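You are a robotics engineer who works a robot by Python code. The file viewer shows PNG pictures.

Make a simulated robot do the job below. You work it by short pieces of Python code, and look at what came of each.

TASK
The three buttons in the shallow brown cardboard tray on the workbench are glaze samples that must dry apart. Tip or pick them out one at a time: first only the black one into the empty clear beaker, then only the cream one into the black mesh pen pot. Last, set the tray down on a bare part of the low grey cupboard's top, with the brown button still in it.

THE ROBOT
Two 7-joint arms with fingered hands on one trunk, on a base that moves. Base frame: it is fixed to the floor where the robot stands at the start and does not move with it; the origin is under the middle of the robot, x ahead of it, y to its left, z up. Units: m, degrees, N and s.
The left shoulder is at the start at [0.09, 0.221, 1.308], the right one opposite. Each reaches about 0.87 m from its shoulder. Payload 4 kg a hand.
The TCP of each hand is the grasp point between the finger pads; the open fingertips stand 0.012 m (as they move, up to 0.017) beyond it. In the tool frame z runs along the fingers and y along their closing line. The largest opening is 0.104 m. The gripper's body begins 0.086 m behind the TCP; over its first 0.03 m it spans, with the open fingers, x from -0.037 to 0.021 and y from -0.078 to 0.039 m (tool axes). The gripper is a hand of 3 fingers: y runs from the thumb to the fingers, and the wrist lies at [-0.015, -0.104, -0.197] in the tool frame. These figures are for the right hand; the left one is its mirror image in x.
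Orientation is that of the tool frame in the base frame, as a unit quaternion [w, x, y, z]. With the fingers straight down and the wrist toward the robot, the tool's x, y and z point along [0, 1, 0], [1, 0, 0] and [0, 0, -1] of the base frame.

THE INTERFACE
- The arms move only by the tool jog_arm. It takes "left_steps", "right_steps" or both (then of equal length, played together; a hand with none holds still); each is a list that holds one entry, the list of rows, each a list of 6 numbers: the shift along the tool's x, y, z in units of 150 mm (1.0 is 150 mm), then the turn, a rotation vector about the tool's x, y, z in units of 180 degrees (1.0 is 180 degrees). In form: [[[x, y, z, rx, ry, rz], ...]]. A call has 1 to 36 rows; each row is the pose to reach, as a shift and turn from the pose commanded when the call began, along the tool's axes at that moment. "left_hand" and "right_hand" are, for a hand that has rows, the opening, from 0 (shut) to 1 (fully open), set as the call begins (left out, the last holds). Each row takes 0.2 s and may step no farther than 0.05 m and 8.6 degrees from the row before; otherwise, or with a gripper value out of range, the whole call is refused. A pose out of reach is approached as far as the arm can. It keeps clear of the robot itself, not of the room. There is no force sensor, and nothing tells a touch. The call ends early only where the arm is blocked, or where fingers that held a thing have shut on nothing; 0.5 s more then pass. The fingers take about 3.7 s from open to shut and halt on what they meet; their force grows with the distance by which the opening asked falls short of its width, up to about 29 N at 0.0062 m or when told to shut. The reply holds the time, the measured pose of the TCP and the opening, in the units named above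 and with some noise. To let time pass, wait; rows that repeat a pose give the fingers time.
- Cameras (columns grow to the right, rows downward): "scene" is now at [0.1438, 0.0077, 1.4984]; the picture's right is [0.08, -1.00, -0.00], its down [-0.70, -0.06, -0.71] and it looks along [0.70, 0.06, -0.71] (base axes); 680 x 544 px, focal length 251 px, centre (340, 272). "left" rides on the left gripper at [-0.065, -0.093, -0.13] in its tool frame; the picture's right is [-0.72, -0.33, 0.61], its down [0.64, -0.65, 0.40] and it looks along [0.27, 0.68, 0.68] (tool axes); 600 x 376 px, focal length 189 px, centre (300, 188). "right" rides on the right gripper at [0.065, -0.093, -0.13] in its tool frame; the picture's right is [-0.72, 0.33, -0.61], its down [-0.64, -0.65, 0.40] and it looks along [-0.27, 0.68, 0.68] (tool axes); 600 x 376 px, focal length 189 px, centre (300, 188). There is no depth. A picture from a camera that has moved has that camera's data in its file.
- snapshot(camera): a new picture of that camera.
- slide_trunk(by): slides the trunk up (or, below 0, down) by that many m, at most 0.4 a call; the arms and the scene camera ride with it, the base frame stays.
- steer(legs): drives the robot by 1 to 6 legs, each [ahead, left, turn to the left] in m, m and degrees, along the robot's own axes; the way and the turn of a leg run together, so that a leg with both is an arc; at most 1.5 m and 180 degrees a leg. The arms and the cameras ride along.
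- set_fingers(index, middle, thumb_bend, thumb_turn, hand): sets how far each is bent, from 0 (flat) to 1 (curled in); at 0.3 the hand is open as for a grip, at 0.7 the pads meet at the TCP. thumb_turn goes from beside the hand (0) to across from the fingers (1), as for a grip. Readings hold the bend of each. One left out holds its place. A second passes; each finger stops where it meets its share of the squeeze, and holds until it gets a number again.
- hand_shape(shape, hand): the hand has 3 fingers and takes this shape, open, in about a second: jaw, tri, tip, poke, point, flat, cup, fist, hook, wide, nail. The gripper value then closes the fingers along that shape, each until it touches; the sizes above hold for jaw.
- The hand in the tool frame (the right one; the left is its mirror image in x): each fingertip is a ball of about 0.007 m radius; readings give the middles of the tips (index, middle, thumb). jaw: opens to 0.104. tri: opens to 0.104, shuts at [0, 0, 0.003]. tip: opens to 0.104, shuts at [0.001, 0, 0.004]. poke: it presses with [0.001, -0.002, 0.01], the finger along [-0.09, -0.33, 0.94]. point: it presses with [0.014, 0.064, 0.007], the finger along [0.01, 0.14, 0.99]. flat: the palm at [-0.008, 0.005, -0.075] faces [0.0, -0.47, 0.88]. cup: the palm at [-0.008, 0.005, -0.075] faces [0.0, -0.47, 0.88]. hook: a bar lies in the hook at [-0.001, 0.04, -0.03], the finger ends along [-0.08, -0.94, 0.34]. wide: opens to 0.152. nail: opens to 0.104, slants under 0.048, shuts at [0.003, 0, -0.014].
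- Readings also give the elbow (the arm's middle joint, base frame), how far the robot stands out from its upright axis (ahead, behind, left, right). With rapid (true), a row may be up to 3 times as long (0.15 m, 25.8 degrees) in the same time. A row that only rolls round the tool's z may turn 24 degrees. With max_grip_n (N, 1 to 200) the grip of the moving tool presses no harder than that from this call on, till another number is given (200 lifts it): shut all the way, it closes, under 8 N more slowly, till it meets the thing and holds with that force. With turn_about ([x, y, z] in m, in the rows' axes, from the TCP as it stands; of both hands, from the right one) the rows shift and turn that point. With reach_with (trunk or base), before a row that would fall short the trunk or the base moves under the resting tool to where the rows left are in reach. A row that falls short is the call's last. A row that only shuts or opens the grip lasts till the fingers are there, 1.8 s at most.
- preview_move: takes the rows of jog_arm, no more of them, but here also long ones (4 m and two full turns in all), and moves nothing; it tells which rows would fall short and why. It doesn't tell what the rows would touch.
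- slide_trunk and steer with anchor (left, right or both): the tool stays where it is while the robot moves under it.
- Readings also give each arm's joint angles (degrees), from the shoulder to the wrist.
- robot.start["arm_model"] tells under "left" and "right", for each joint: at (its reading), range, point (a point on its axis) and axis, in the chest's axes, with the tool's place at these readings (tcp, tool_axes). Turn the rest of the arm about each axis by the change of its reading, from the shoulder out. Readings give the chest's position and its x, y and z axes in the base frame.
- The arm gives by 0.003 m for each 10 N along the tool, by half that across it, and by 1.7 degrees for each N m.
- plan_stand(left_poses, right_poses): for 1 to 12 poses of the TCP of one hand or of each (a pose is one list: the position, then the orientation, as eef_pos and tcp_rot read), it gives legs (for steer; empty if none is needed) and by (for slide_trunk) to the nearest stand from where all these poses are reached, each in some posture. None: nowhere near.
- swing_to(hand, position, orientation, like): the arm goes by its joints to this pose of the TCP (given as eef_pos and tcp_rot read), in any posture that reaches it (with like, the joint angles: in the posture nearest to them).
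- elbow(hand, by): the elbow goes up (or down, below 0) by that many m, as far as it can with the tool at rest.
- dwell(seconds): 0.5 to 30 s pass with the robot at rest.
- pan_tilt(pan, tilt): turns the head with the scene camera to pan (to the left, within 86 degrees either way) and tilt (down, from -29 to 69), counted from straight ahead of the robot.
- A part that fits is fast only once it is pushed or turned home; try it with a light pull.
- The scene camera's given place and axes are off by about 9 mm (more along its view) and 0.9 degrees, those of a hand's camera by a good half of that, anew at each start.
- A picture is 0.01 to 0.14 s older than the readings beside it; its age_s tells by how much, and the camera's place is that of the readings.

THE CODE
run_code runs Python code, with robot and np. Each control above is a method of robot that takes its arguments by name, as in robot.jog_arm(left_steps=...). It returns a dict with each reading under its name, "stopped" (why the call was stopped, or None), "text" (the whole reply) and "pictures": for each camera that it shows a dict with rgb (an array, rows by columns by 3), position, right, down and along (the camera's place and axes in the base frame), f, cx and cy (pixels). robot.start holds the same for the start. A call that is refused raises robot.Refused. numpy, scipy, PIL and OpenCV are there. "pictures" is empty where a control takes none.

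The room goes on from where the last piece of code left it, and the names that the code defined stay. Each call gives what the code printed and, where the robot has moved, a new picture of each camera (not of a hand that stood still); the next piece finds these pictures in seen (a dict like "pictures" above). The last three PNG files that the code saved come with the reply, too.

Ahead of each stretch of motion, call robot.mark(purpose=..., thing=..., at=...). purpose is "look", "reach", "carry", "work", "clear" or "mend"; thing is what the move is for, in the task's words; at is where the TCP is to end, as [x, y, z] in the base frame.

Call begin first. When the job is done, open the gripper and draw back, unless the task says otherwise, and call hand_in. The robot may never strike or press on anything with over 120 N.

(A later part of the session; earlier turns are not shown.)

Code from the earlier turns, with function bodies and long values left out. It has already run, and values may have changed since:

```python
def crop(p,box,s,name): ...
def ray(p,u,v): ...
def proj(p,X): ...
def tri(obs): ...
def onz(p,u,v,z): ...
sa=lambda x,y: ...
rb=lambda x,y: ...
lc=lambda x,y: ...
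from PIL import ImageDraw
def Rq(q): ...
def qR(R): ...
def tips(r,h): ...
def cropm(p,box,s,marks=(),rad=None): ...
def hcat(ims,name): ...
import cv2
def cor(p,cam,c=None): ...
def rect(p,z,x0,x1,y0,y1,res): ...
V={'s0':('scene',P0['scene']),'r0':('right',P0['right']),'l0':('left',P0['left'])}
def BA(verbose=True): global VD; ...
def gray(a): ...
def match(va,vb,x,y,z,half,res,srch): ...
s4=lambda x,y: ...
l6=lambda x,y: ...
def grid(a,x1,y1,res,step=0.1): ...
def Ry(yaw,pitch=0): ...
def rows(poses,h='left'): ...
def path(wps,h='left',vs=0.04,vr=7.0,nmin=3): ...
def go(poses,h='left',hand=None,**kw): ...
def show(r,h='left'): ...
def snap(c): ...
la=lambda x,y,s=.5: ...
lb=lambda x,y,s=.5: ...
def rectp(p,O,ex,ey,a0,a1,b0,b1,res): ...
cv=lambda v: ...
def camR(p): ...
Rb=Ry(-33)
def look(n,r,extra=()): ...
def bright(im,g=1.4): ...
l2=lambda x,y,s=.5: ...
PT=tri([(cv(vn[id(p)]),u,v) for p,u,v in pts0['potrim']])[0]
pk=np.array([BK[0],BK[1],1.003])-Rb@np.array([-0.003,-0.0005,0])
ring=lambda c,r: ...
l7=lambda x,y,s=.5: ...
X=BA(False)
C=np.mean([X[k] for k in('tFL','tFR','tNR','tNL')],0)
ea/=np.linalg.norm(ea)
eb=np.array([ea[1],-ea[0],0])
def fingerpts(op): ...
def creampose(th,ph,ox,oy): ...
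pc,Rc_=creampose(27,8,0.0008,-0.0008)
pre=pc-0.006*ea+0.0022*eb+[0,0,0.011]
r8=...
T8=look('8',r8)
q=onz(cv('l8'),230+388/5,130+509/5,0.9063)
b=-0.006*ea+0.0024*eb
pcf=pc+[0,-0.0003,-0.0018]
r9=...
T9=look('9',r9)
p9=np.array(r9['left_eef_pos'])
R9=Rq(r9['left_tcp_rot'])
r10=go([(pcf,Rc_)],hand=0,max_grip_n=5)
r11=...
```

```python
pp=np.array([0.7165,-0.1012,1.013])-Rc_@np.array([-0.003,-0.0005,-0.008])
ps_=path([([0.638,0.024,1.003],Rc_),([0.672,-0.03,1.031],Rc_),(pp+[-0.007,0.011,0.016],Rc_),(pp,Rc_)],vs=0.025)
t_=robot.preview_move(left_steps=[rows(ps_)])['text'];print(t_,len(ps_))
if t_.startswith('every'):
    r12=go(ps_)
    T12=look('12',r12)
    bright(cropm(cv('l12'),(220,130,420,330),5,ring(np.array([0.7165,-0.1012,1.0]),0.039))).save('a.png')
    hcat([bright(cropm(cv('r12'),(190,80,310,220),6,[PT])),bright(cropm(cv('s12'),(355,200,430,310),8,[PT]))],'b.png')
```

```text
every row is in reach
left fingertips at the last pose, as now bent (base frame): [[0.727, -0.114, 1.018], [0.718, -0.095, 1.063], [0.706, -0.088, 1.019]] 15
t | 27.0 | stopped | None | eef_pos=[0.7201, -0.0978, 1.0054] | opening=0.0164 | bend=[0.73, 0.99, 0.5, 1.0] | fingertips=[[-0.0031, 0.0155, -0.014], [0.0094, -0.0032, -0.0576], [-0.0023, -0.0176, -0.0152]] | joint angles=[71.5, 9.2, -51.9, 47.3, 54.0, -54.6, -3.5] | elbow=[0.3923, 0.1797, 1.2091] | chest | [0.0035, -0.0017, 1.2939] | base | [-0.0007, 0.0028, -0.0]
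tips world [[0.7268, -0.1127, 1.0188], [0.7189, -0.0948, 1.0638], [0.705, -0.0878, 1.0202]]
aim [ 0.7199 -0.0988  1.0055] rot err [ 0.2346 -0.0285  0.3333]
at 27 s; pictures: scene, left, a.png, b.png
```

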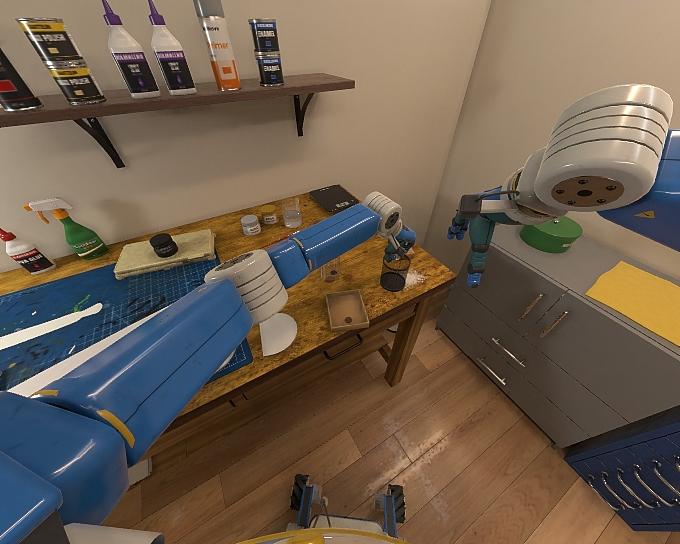

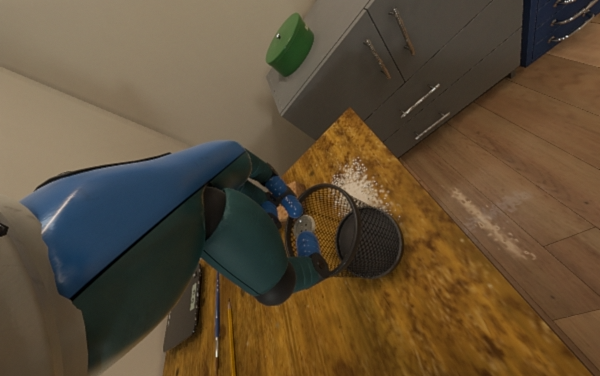

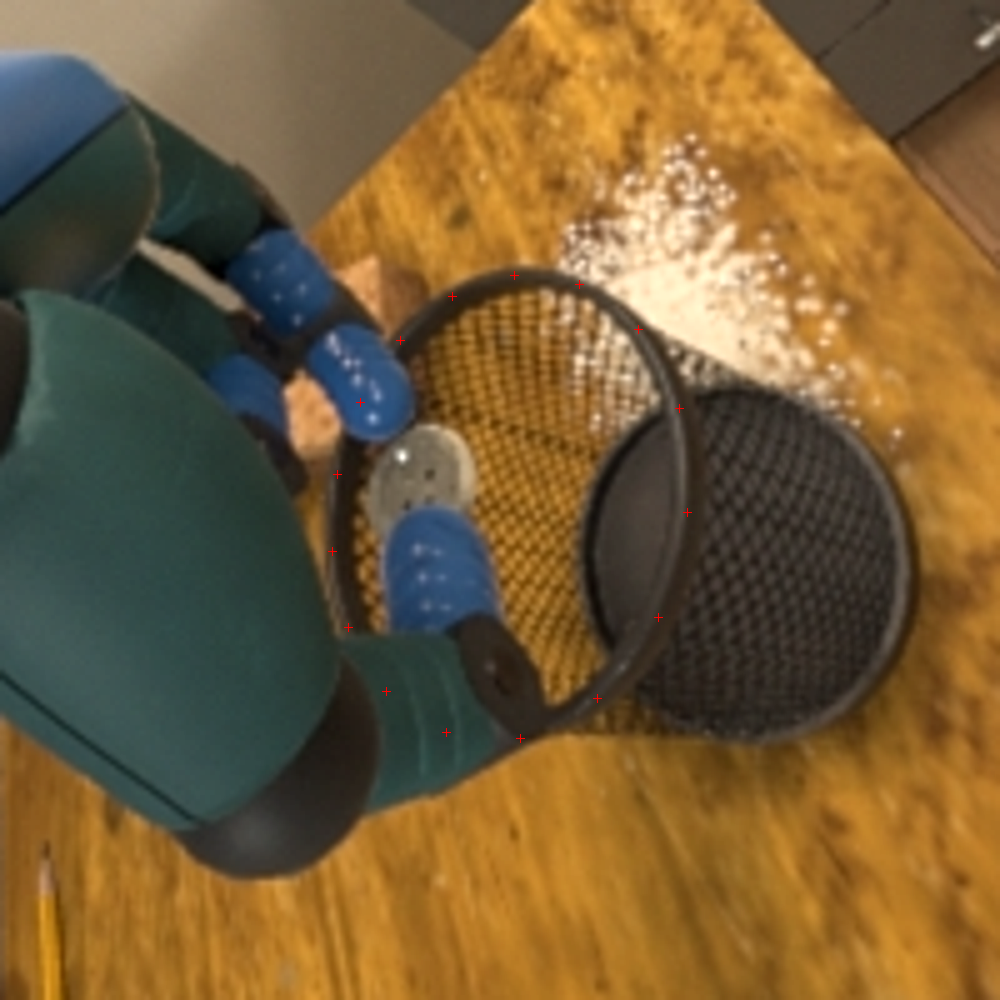

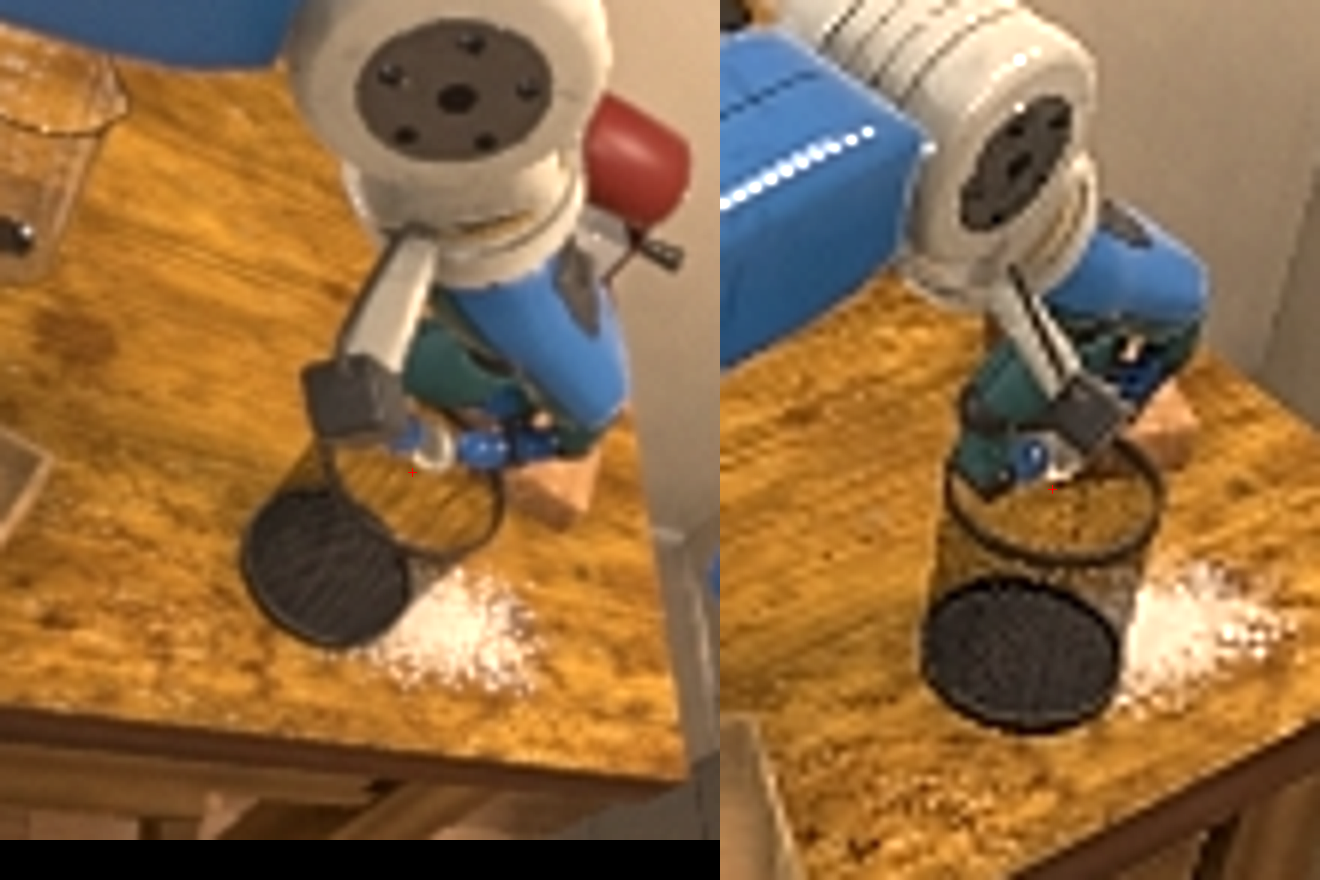

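```python
robot.mark(purpose='clear',thing='cream button',at=[float(a) for a in pp])
r13=go([(pp,Rc_)],hand=0.032/0.104)
T13=look('13',r13)
hcat([bright(cropm(cv('l13'),(270,160,420,310),5)),bright(cropm(cv('r13'),(200,110,300,210),6))],'a.png')
d=X['cloth1']-X['cloth3'];print(np.degrees(np.arctan2(d[1],d[0])),X['cloth1'],X['cloth2'],X['doorgap'],X['knob'],X['tcorner'])
e1=onz(cv('s0'),*s4(283,257)[1:3],0.8);e2=onz(cv('s0'),*s4(1038,721)[1:3],0.8);d=e1-e2;AN=np.degrees(np.arctan2(d[1],d[0]));print(AN)
n_=d/np.linalg.norm(d);m_=np.array([n_[1],-n_[0],0])
nm=lambda P:np.array([np.array(P)@n_,np.array(P)@m_,P[2]]).round(3)
for k in('cloth1','cloth2','cloth3','cloth4','doorgap','knob','tcorner','h1','foot2'):print(k,nm(X[k]))
print('front',nm(e1),nm(e2),'leg',nm(onz(cv('s0'),391,387,0)),nm(onz(cv('s0'),400,382,0)),'wheels',onz(cv('s0'),294,476,0.08),onz(cv('s0'),403,487,0.08),'chest',nm(onz(cv('s0'),564,458,0)))
def rectn(p,z,n0,n1,m0,m1,res,step):
    A,B=np.meshgrid(np.arange(n1,n0,-res),np.arange(m1,m0,-res))
    Pn=np.array([0,0,z])+A.reshape(-1,1)*n_+B.reshape(-1,1)*m_
    uv=proj(p,Pn).reshape(*A.shape,2).astype('float32')-0.5
    uv[(((Pn-p['position'])@p['along'])<0).reshape(A.shape)]=-10
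    im=bright(cv2.remap(np.asarray(p['rgb']).astype('uint8'),uv[...,0],uv[...,1],cv2.INTER_CUBIC));d=ImageDraw.Draw(im)
    for a in np.arange(np.ceil(n0/step),n1/step)*step:
        d.text(((n1-a)/res,2),'%.2f'%a,fill='cyan')
        for b in np.arange(np.ceil(m0/step),m1/step)*step:
            c=(n1-a)/res;r=(m1-b)/res;d.line([c-2,r,c+2,r],fill='cyan');d.line([c,r-2,c,r+2],fill='cyan');d.text((2,r),'%.2f'%b,fill='cyan')
    return im
rectn(cv('s13'),0.8,-0.2,0.75,1.0,1.6,0.0008,0.1).save('b.png')
hcat([rectn(cv(v),0.0,-1.0,1.0,-0.7,1.5,0.003,0.2) for v in('s0','l1')],'c.png')
print(r13['stands out'])
```

```text
t | 28.1 | stopped | None | eef_pos=[0.7201, -0.0978, 1.0053] | opening=0.0323 | bend=[0.7, 0.94, 0.5, 1.0] | fingertips=[[-0.0022, 0.0224, -0.0134], [0.0093, -0.0037, -0.0493], [-0.0011, -0.0248, -0.0147]] | joint angles=[71.5, 9.2, -51.9, 47.3, 54.0, -54.6, -3.5] | elbow=[0.3932, 0.1766, 1.2085] | chest | [0.0036, -0.0018, 1.2939] | base | [-0.0007, 0.0028, -0.0]
tips world [[0.7322, -0.1171, 1.0182], [0.7193, -0.0937, 1.0554], [0.7011, -0.0816, 1.0198]]
aim [ 0.7199 -0.0988  1.0055] rot err [ 0.2346 -0.0285  0.3333]
38.50294395388089 [ 0.8144 -0.8084  0.7994] [ 1.0164 -1.0607  0.8013] [ 0.837  -0.7675  0.7957] [ 1.1432 -0.8178  0.8981] [ 0.7705 -0.3191  0.899 ]
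35.01878150783408
cloth1 [0.203 1.129 0.799]
cloth2 [0.224 1.452 0.801]
cloth3 [-0.123  1.149  0.8  ]
cloth4 [-0.101  1.465  0.801]
doorgap [0.245 1.109 0.796]
knob [0.467 1.326 0.898]
tcorner [0.448 0.703 0.899]
h1 [0.33  1.062 0.371]
foot2 [-0.154  1.129 -0.02 ]
front [0.564 1.09  0.8  ] [-0.061  1.09   0.8  ] leg [0.484 0.607 0.   ] [0.48 0.67 0.  ] wheels [0.2898 0.2398 0.08  ] [ 0.2956 -0.2354  0.08  ] chest [-0.198  1.121  0.   ]
[0.764, 0.33, 0.304, 0.542]
at 28 s; pictures: scene, left, a.png, b.png, c.png
```

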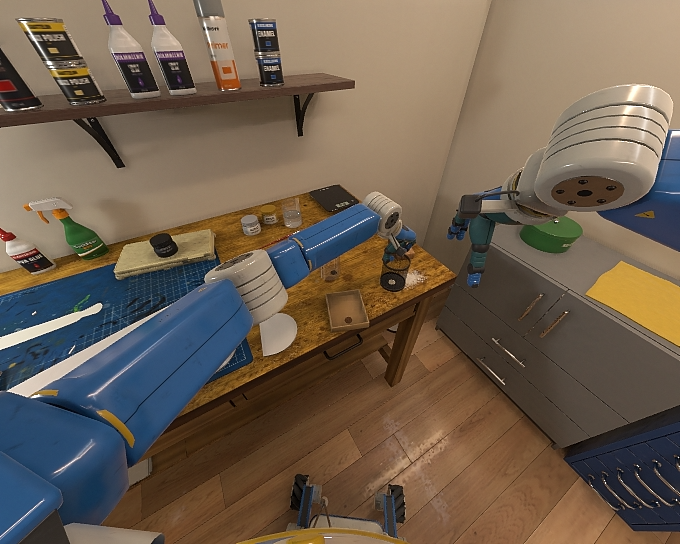

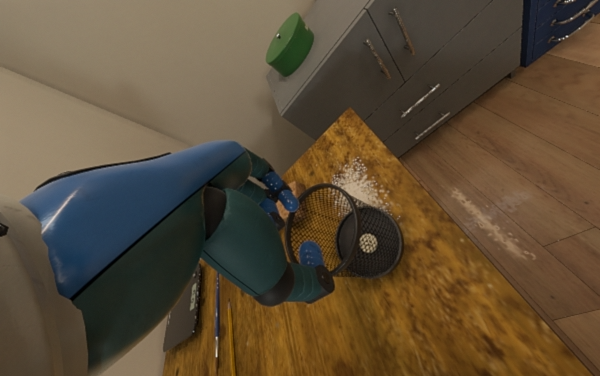

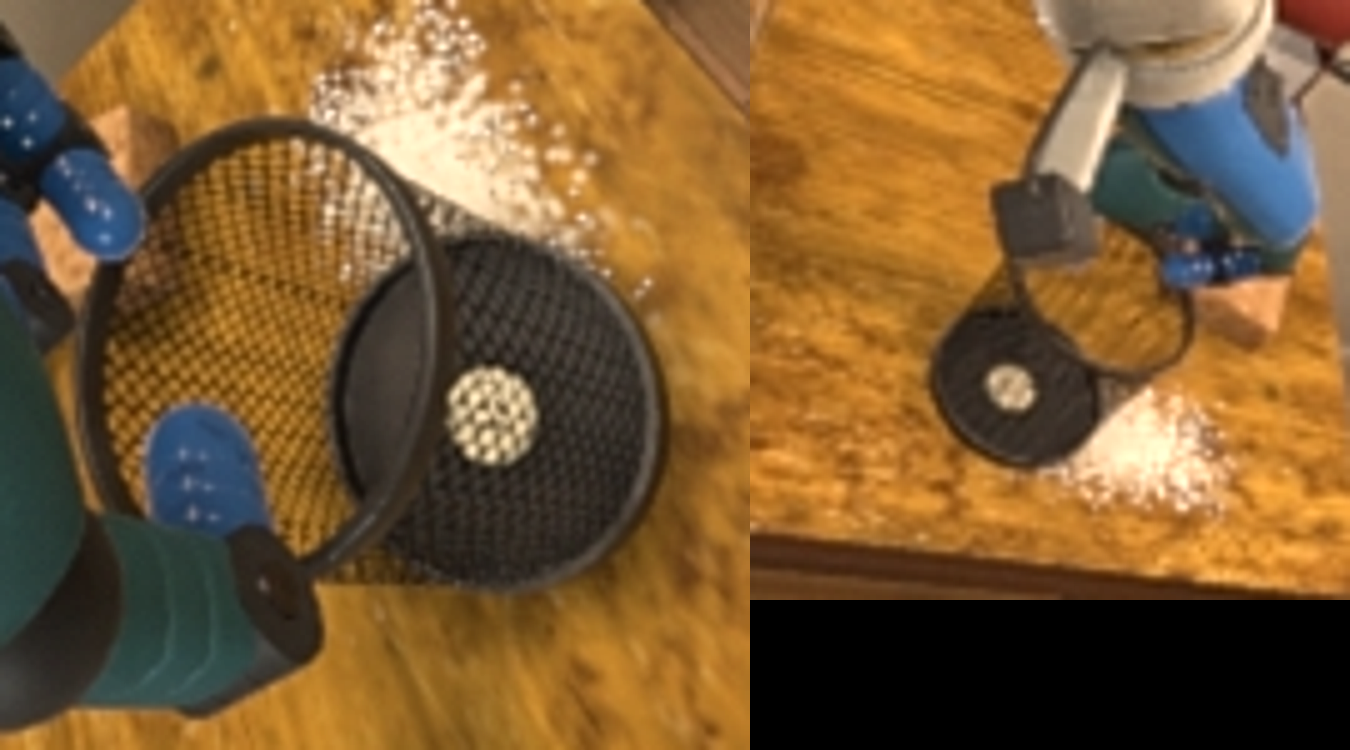

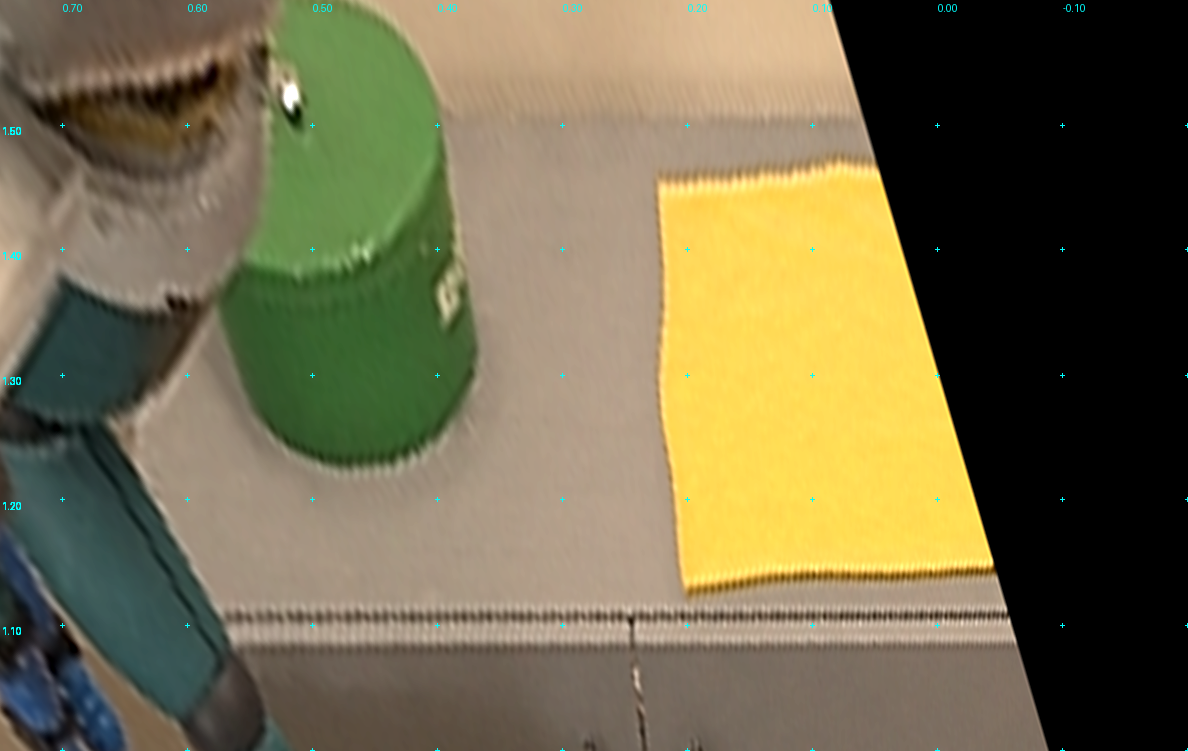

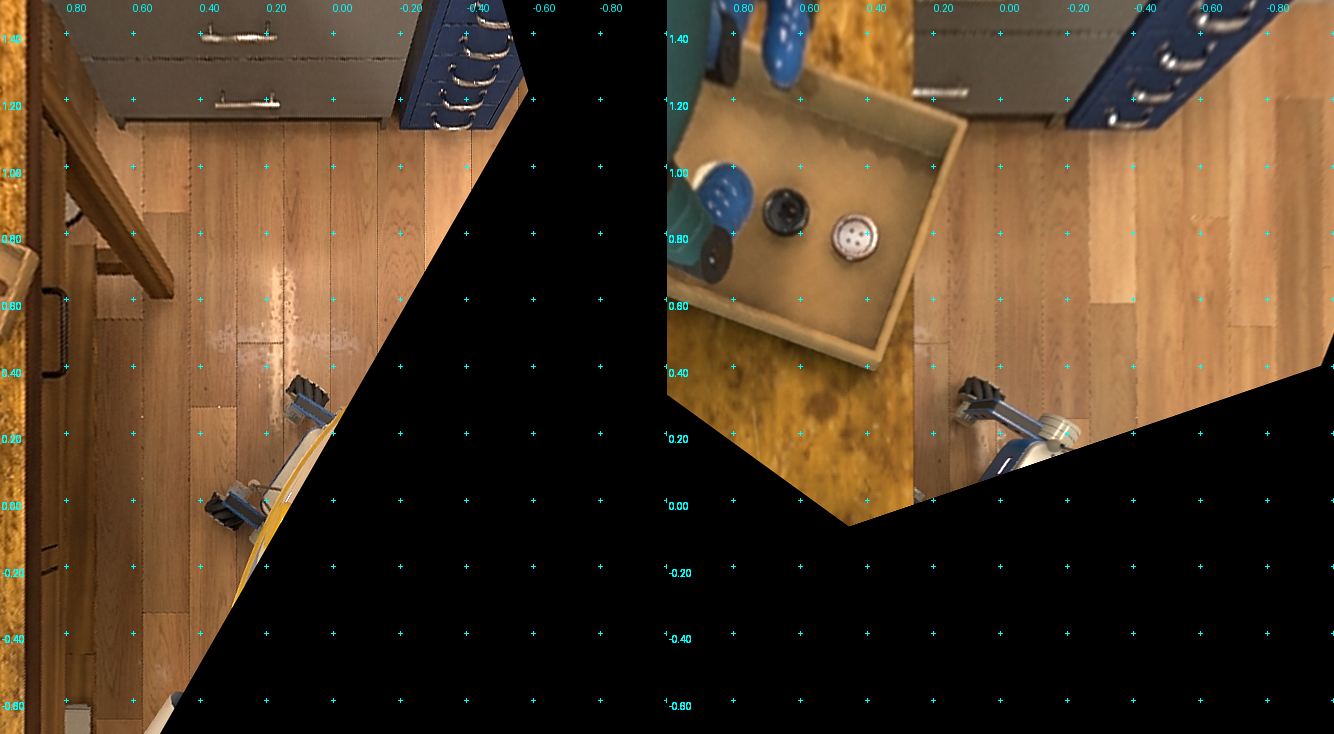

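```python
Rt=Ry(-75.3)
pt=np.array([C[0],C[1],0.915])-0.002*ea+[0,-0.0006,0]
robot.mark(purpose='reach',thing='cardboard tray',at=[float(a) for a in pt])
r14=go(path([(pp+[-0.008,0.008,0.027],Rc_),([0.655,-0.03,1.035],Ry(-60)),(pt+[0.008,-0.008,0.075],Ry(-73)),(pt+[0,0,0.038],Rt)],vs=0.03),hand=1.0)
r15=robot.hand_shape(shape='wide',hand='left');show(r15)
T15=look('15',r15)
bright(cropm(cv('l15'),(230,120,450,350),5,list(T15)+[X[k] for k in('tFL','tFR','tNR','tNL')])).save('a.png')
hcat([bright(cropm(cv('r15'),(90,80,225,215),5)),bright(cropm(cv('s15'),(300,250,390,340),8))],'b.png')
```

```text
t | 31.9 | stopped | None | eef_pos=[0.5874, 0.0374, 0.952] | opening=0.1008 | bend=[0.31, 0.93, 0.3, 0.97] | fingertips=[[-0.0002, 0.0574, 0.0037], [0.0087, -0.0039, -0.0472], [-0.0008, -0.0589, 0.0016]] | joint angles=[48.1, 34.8, -46.3, 83.8, 77.1, -63.3, -33.3] | elbow=[0.3329, 0.352, 1.1408] | chest | [0.0047, -0.0012, 1.2934] | base | [-0.0007, 0.0028, -0.0]
tips world [[0.602, -0.0181, 0.9484], [0.5949, 0.0435, 0.9992], [0.5714, 0.0941, 0.9503]]
aim [0.5881 0.0367 0.953 ] rot err [-0.1282  0.0989  0.2319]
t | 32.8 | stopped | None | eef_pos=[0.5874, 0.0369, 0.9519] | opening=0.1509 | bend=[0.15, 0.18, 0.0, 1.0] | fingertips=[[-0.006, 0.0824, -0.0135], [0.012, 0.0808, -0.0122], [0.0005, -0.0839, -0.0134]] | joint angles=[48.1, 34.7, -46.3, 83.7, 77.0, -63.3, -33.3] | elbow=[0.332, 0.3535, 1.1369] | chest | [0.0046, -0.0012, 1.2935] | base | [-0.0007, 0.0028, -0.0]
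tips world [[0.6029, -0.0443, 0.9654], [0.6198, -0.0381, 0.9641], [0.5663, 0.1181, 0.9653]]
at 33 s; pictures: scene, left, a.png, b.png
```

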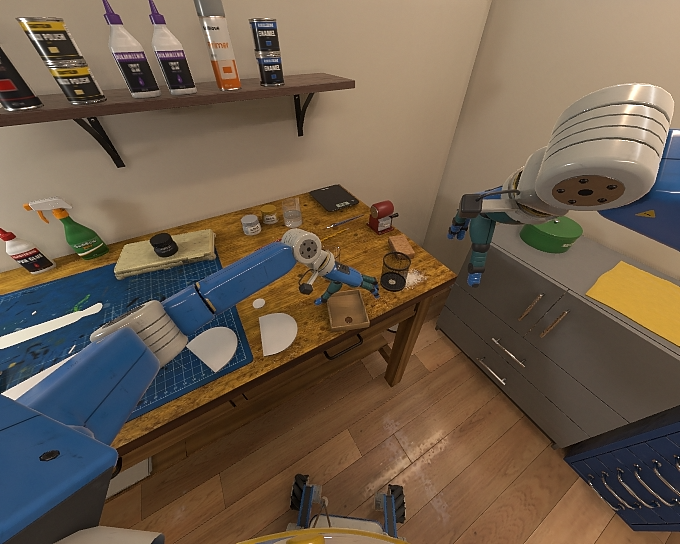

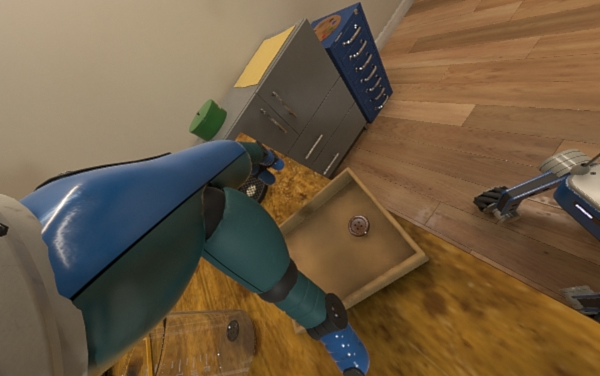

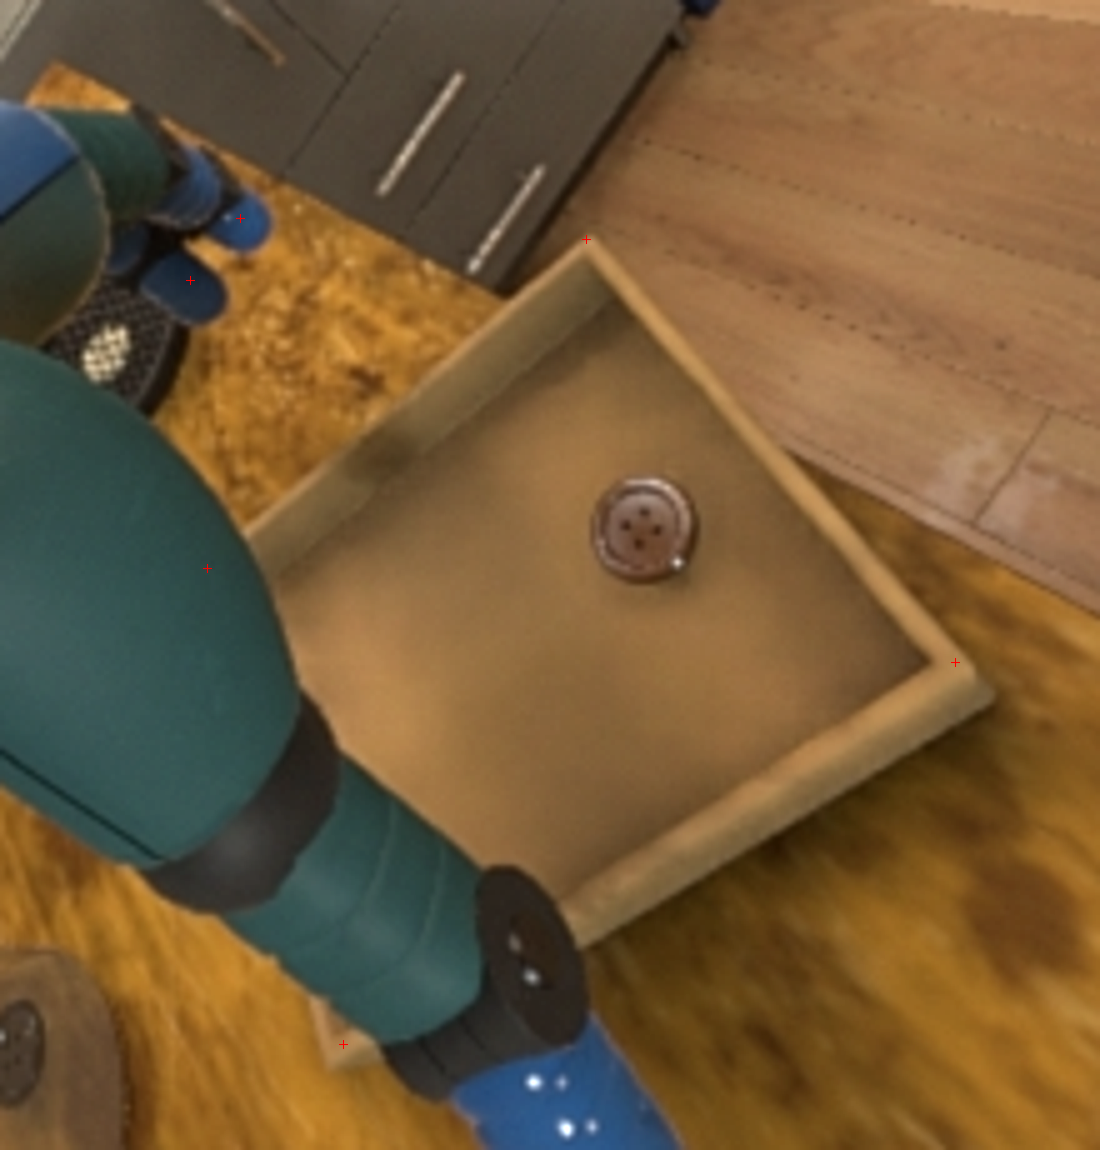

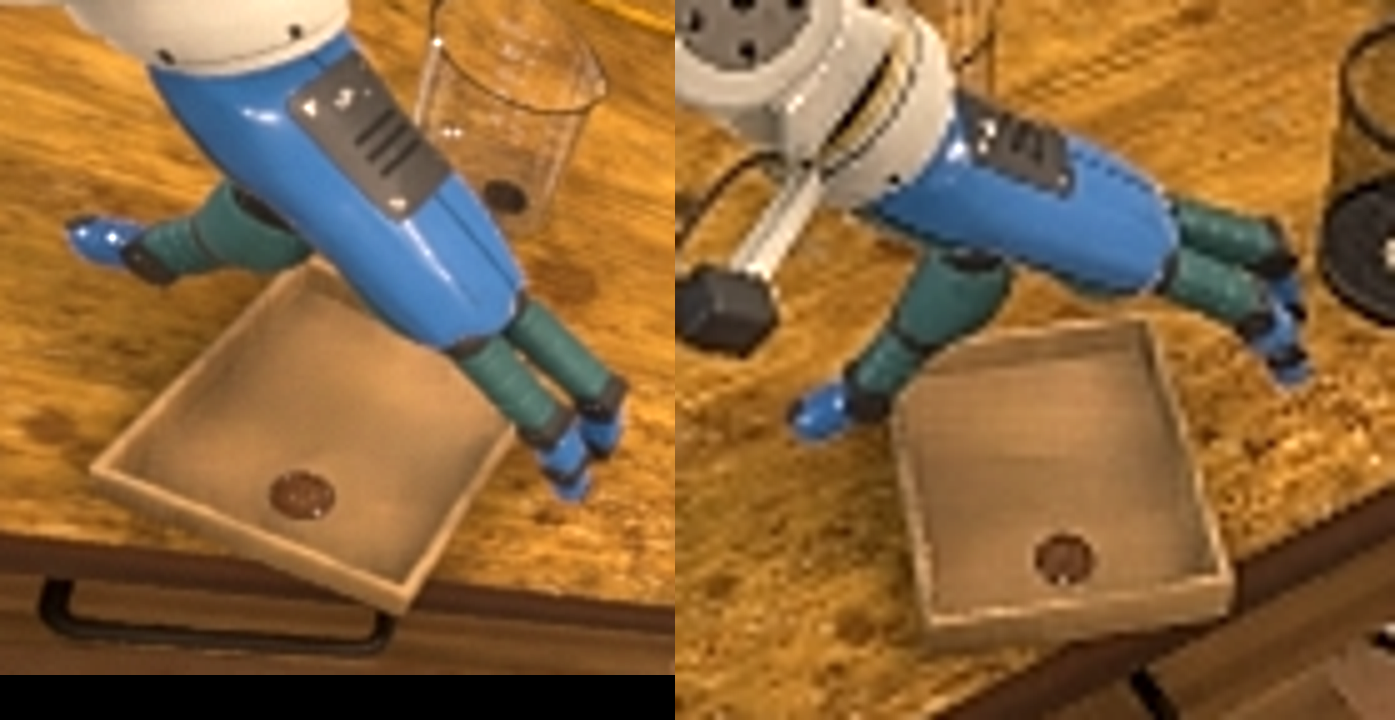

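```python
r16=go(path([(pt,Rt)],vs=0.011),hand=0.82)
r17=go([(pt,Rt)],hand=0,max_grip_n=7)
T17=look('17',r17)
bright(cropm(cv('l17'),(230,120,450,350),5,list(T17)+[X[k] for k in('tFL','tFR','tNR','tNL')])).save('a.png')
hcat([bright(cropm(cv('r17'),(90,80,225,215),5)),bright(cropm(cv('s17'),(300,250,390,340),8))],'b.png')
```

```text
t | 34.5 | stopped | None | eef_pos=[0.5886, 0.0361, 0.9132] | opening=0.1252 | bend=[0.25, 0.25, 0.0, 1.0] | fingertips=[[-0.0063, 0.0692, -0.0035], [0.0109, 0.0688, -0.0016], [-0.0001, -0.0692, -0.0038]] | joint angles=[45.9, 32.8, -47.4, 80.0, 76.1, -60.3, -36.9] | elbow=[0.324, 0.346, 1.1247] | chest | [0.0046, -0.0012, 1.2935] | base | [-0.0007, 0.0028, -0.0]
tips world [[0.6003, -0.0324, 0.9168], [0.6169, -0.0276, 0.9149], [0.5707, 0.1029, 0.9169]]
aim [0.5881 0.0367 0.915 ] rot err [-0.1282  0.0989  0.2319]
t | 36.3 | stopped | None | eef_pos=[0.5876, 0.0354, 0.9151] | opening=0.1017 | bend=[0.29, 0.32, 0.23, 0.97] | fingertips=[[-0.0054, 0.0608, 0.0023], [0.0108, 0.0559, 0.004], [0.0, -0.0611, 0.0012]] | joint angles=[45.9, 32.8, -47.3, 80.1, 76.2, -60.4, -36.9] | elbow=[0.3264, 0.3415, 1.125] | chest | [0.0028, -0.0019, 1.2922] | base | [-0.0007, 0.0028, -0.0]
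tips world [[0.598, -0.0247, 0.913], [0.6124, -0.0158, 0.9113], [0.5719, 0.0944, 0.9137]]
aim [0.5881 0.0367 0.915 ] rot err [-0.2418  0.0843  0.2319]
at 36 s; pictures: scene, left, a.png, b.png
```

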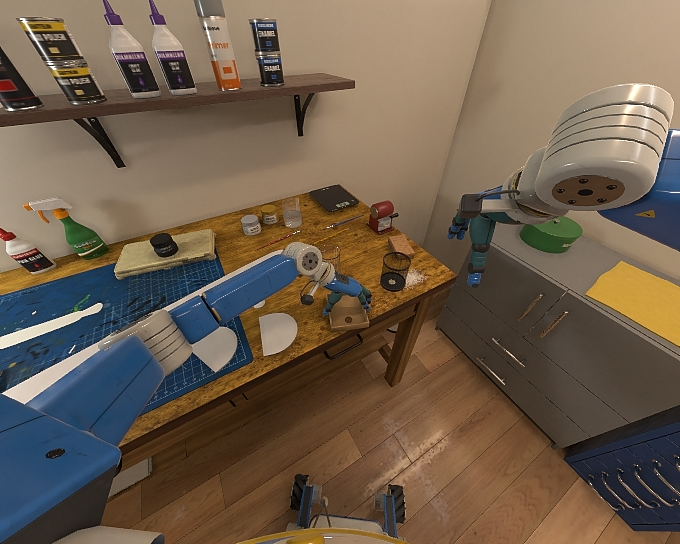

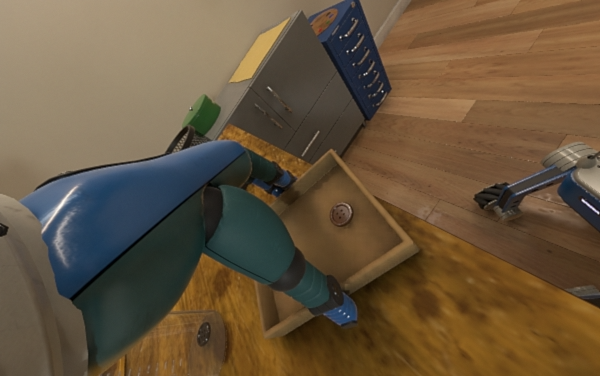

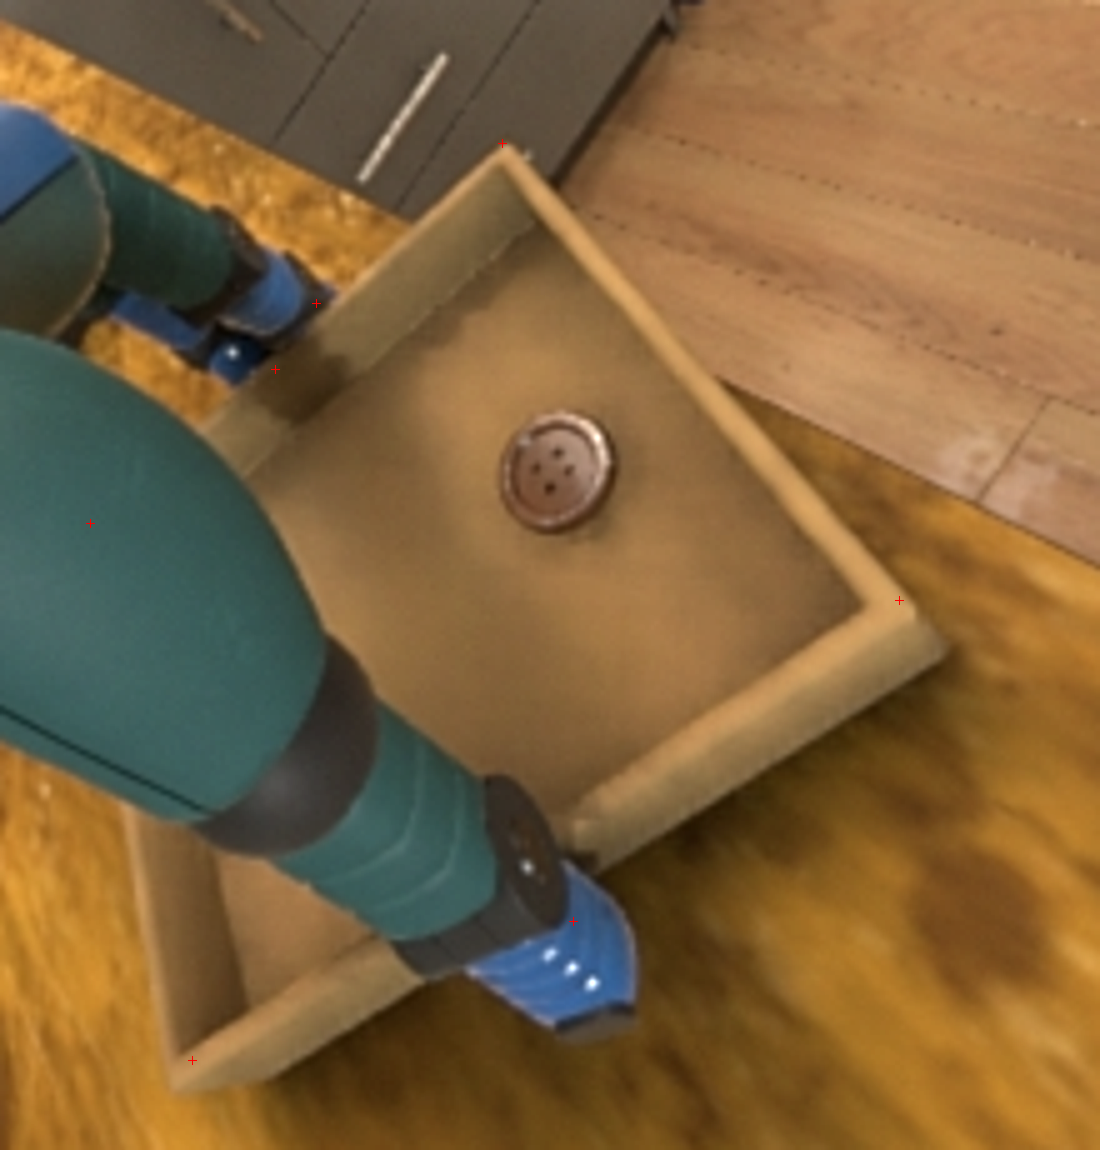

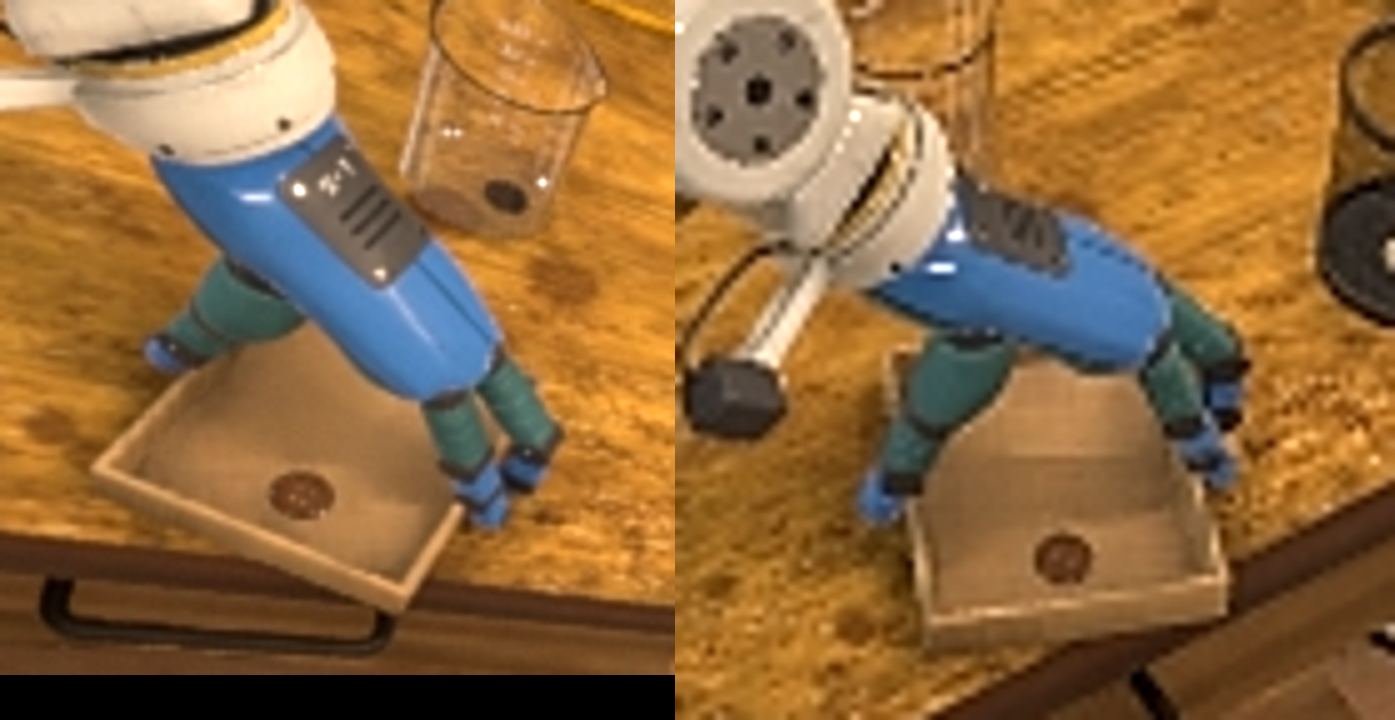

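```python
GOAL=0.295*n_+1.195*m_+np.array([0,0,0.815])
robot.mark(purpose='carry',thing='cardboard tray with the brown button',at=[float(a) for a in GOAL])
r18=go([(pt+[0,0,z],Rt) for z in(0.003,0.008,0.015)])
T18=look('18',r18)
hcat([bright(cropm(cv(v),(240,135,430,350),4)) for v in('l17','l18')],'a.png')
hcat([bright(cropm(cv('r18'),(90,80,225,215),5)),bright(cropm(cv('s18'),(300,250,390,340),8))],'b.png')
```

```text
t | 37.2 | stopped | None | eef_pos=[0.5877, 0.0361, 0.9297] | opening=0.1016 | bend=[0.29, 0.32, 0.23, 0.97] | fingertips=[[-0.0057, 0.0589, 0.0035], [0.0108, 0.0559, 0.004], [0.0, -0.0611, 0.0012]] | joint angles=[46.6, 33.5, -46.9, 81.7, 76.2, -61.6, -35.4] | elbow=[0.3264, 0.3495, 1.1273] | chest | [0.0032, -0.0016, 1.2921] | base | [-0.0007, 0.0028, -0.0]
tips world [[0.5974, -0.0223, 0.9262], [0.6125, -0.0151, 0.9257], [0.572, 0.0951, 0.9285]]
aim [0.5881 0.0367 0.93  ] rot err [-0.0147  0.1136  0.2319]
at 37 s; pictures: scene, left, a.png, b.png
```

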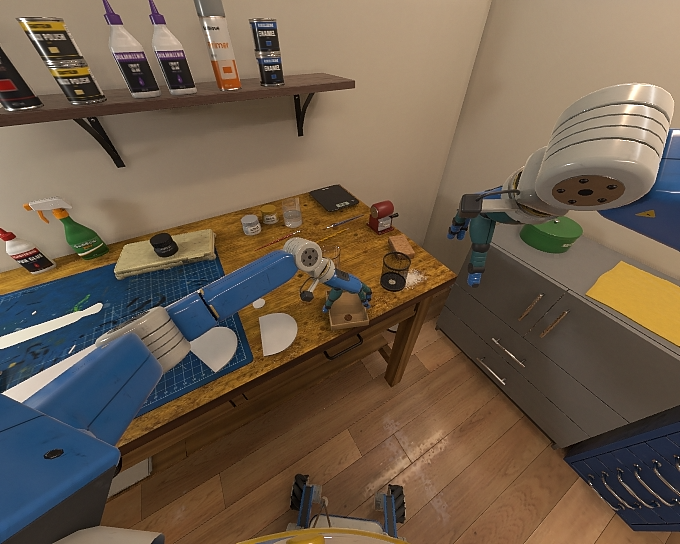

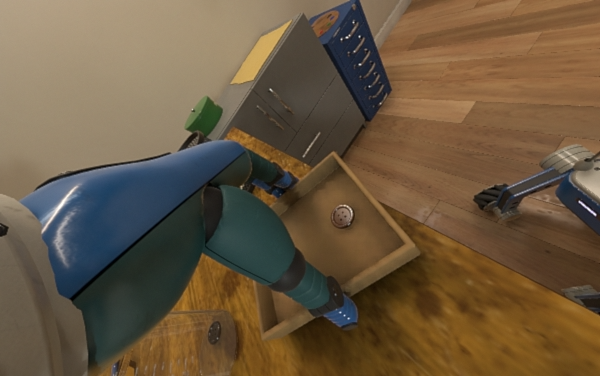

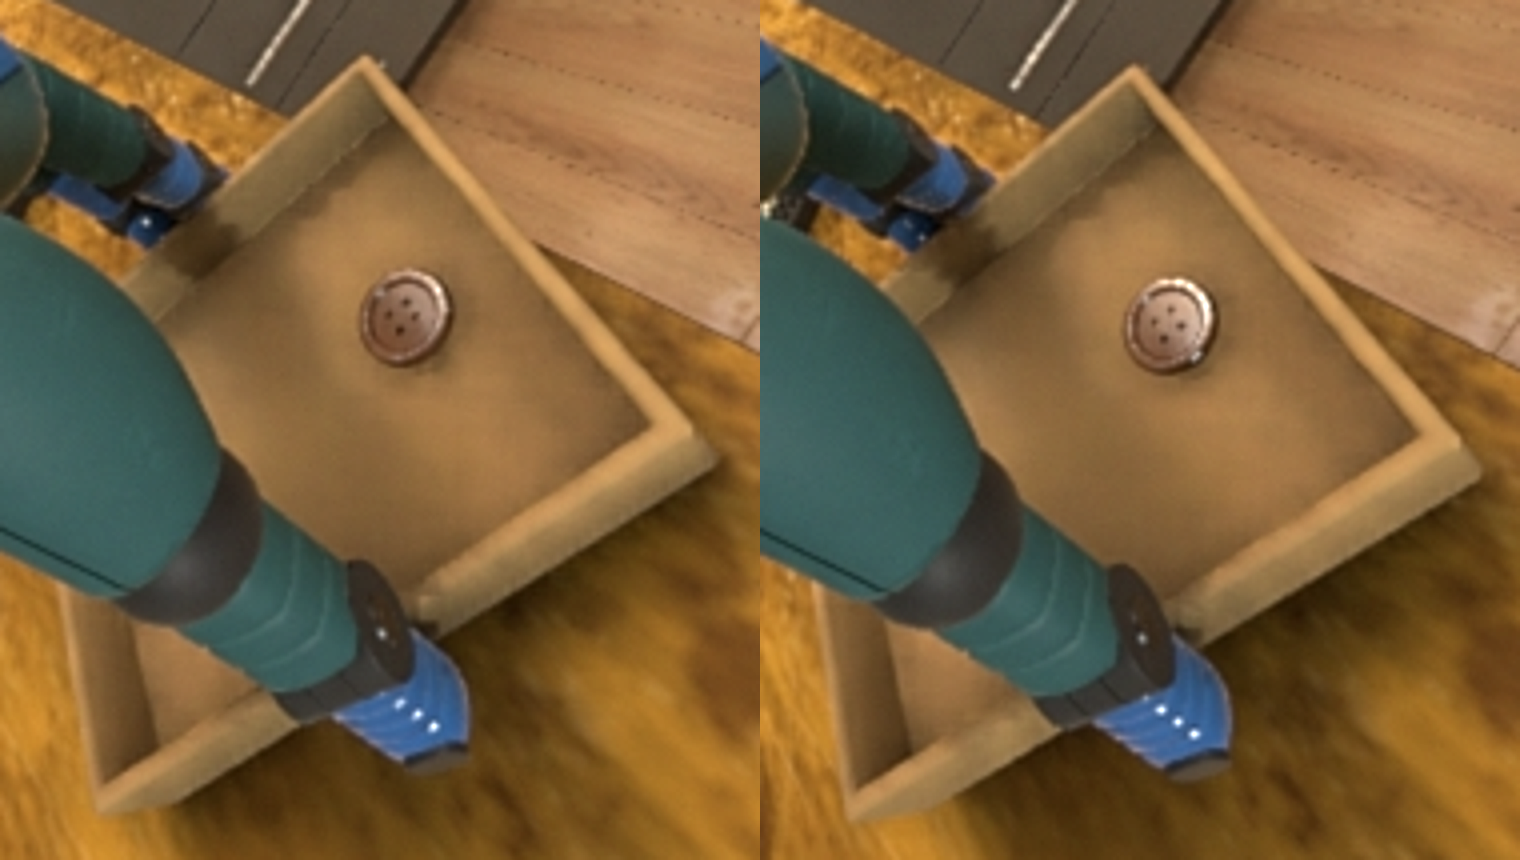

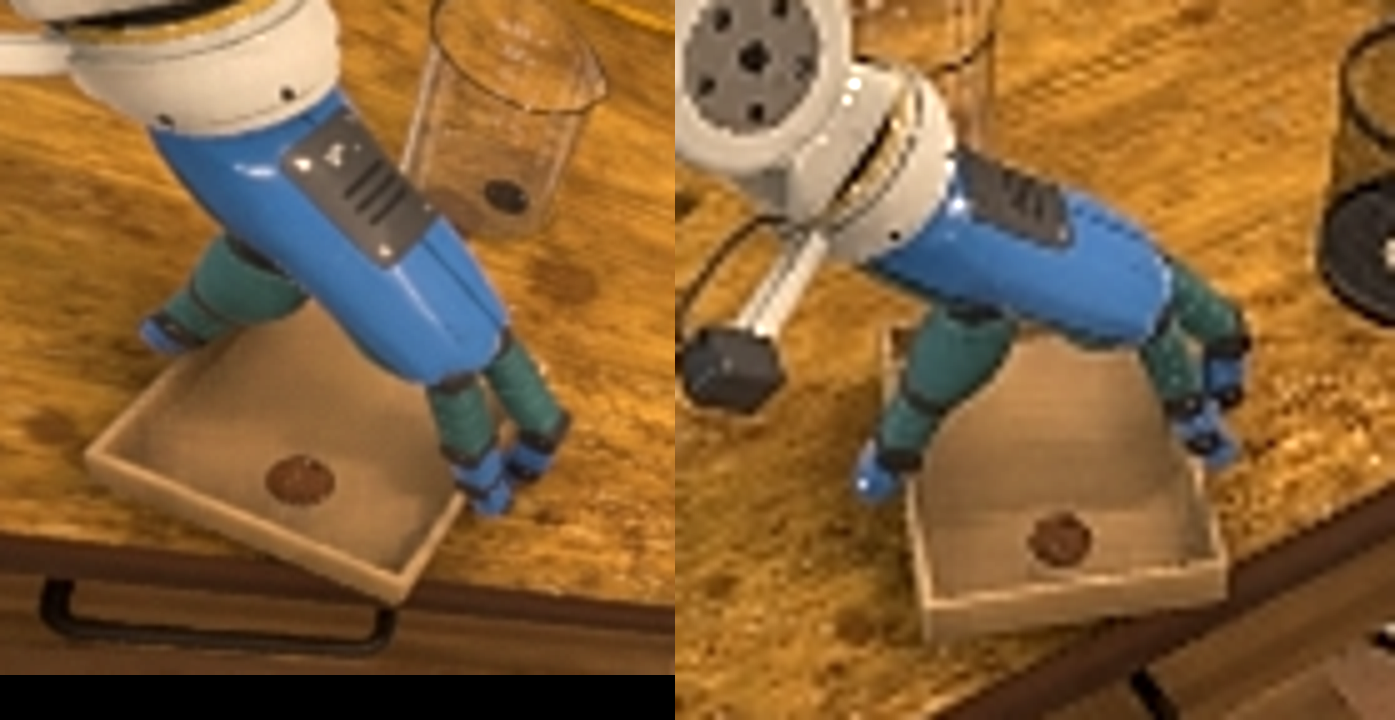

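```python
Rk=Ry(-90);pcar=np.array([0.515,0.20,0.965])
r19=go(path([([0.572,0.07,0.957],Ry(-78)),(pcar,Rk)],vs=0.022))
T19=look('19',r19)
hcat([bright(cropm(cv(v),(240,135,430,350),4)) for v in('l18','l19')],'a.png')
def shift(va,vb,u,v,h=7,s=8):
    A=gray(np.asarray(V[va][1]['rgb']).astype('uint8'))[v-h:v+h+1,u-h:u+h+1];B=gray(np.asarray(V[vb][1]['rgb']).astype('uint8'))[v-h-s:v+h+s+1,u-h-s:u+h+s+1]
    A=cv2.resize(A,None,fx=5,fy=5,interpolation=cv2.INTER_CUBIC);B=cv2.resize(B,None,fx=5,fy=5,interpolation=cv2.INTER_CUBIC)
    c=cv2.matchTemplate(B,A,cv2.TM_CCOEFF_NORMED);i,j=np.unravel_index(c.argmax(),c.shape);return round(j/5-s,1),round(i/5-s,1),round(float(c.max()),2)
for a,b in(('l18','l17'),('l18','l19')):print([shift(a,b,*uv) for uv in((342,216,14),(410,246,7),(267,332,7))])
print(r19['stands out'])
```

```text
t | 40.5 | stopped | None | eef_pos=[0.5146, 0.2014, 0.963] | opening=0.1022 | bend=[0.29, 0.32, 0.24, 0.97] | fingertips=[[-0.0059, 0.0595, 0.002], [0.0112, 0.0573, 0.0046], [0.0, -0.0607, 0.001]] | joint angles=[34.0, 56.4, -36.1, 96.3, 96.2, -72.4, -60.1] | elbow=[0.2474, 0.4619, 1.1599] | chest | [0.0029, 0.0008, 1.2922] | base | [-0.0007, 0.0028, -0.0]
tips world [[0.5087, 0.1419, 0.961], [0.5258, 0.1441, 0.9584], [0.5146, 0.2621, 0.962]]
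aim [0.515 0.2   0.965] rot err [ 0.     -0.1146 -0.    ]
[(np.float64(-1.2), np.float64(-2.2), 0.87), (np.float64(-1.8), np.float64(-2.8), 0.98), (np.float64(2.0), np.float64(-1.8), 0.97)]
[(np.float64(-1.4), np.float64(-2.2), 0.83), (np.float64(8.0), np.float64(8.0), 0.43), (np.float64(3.2), np.float64(-2.0), 0.97)]
[0.58, 0.33, 0.543, 0.54]
at 40 s; pictures: scene, left, a.png
```

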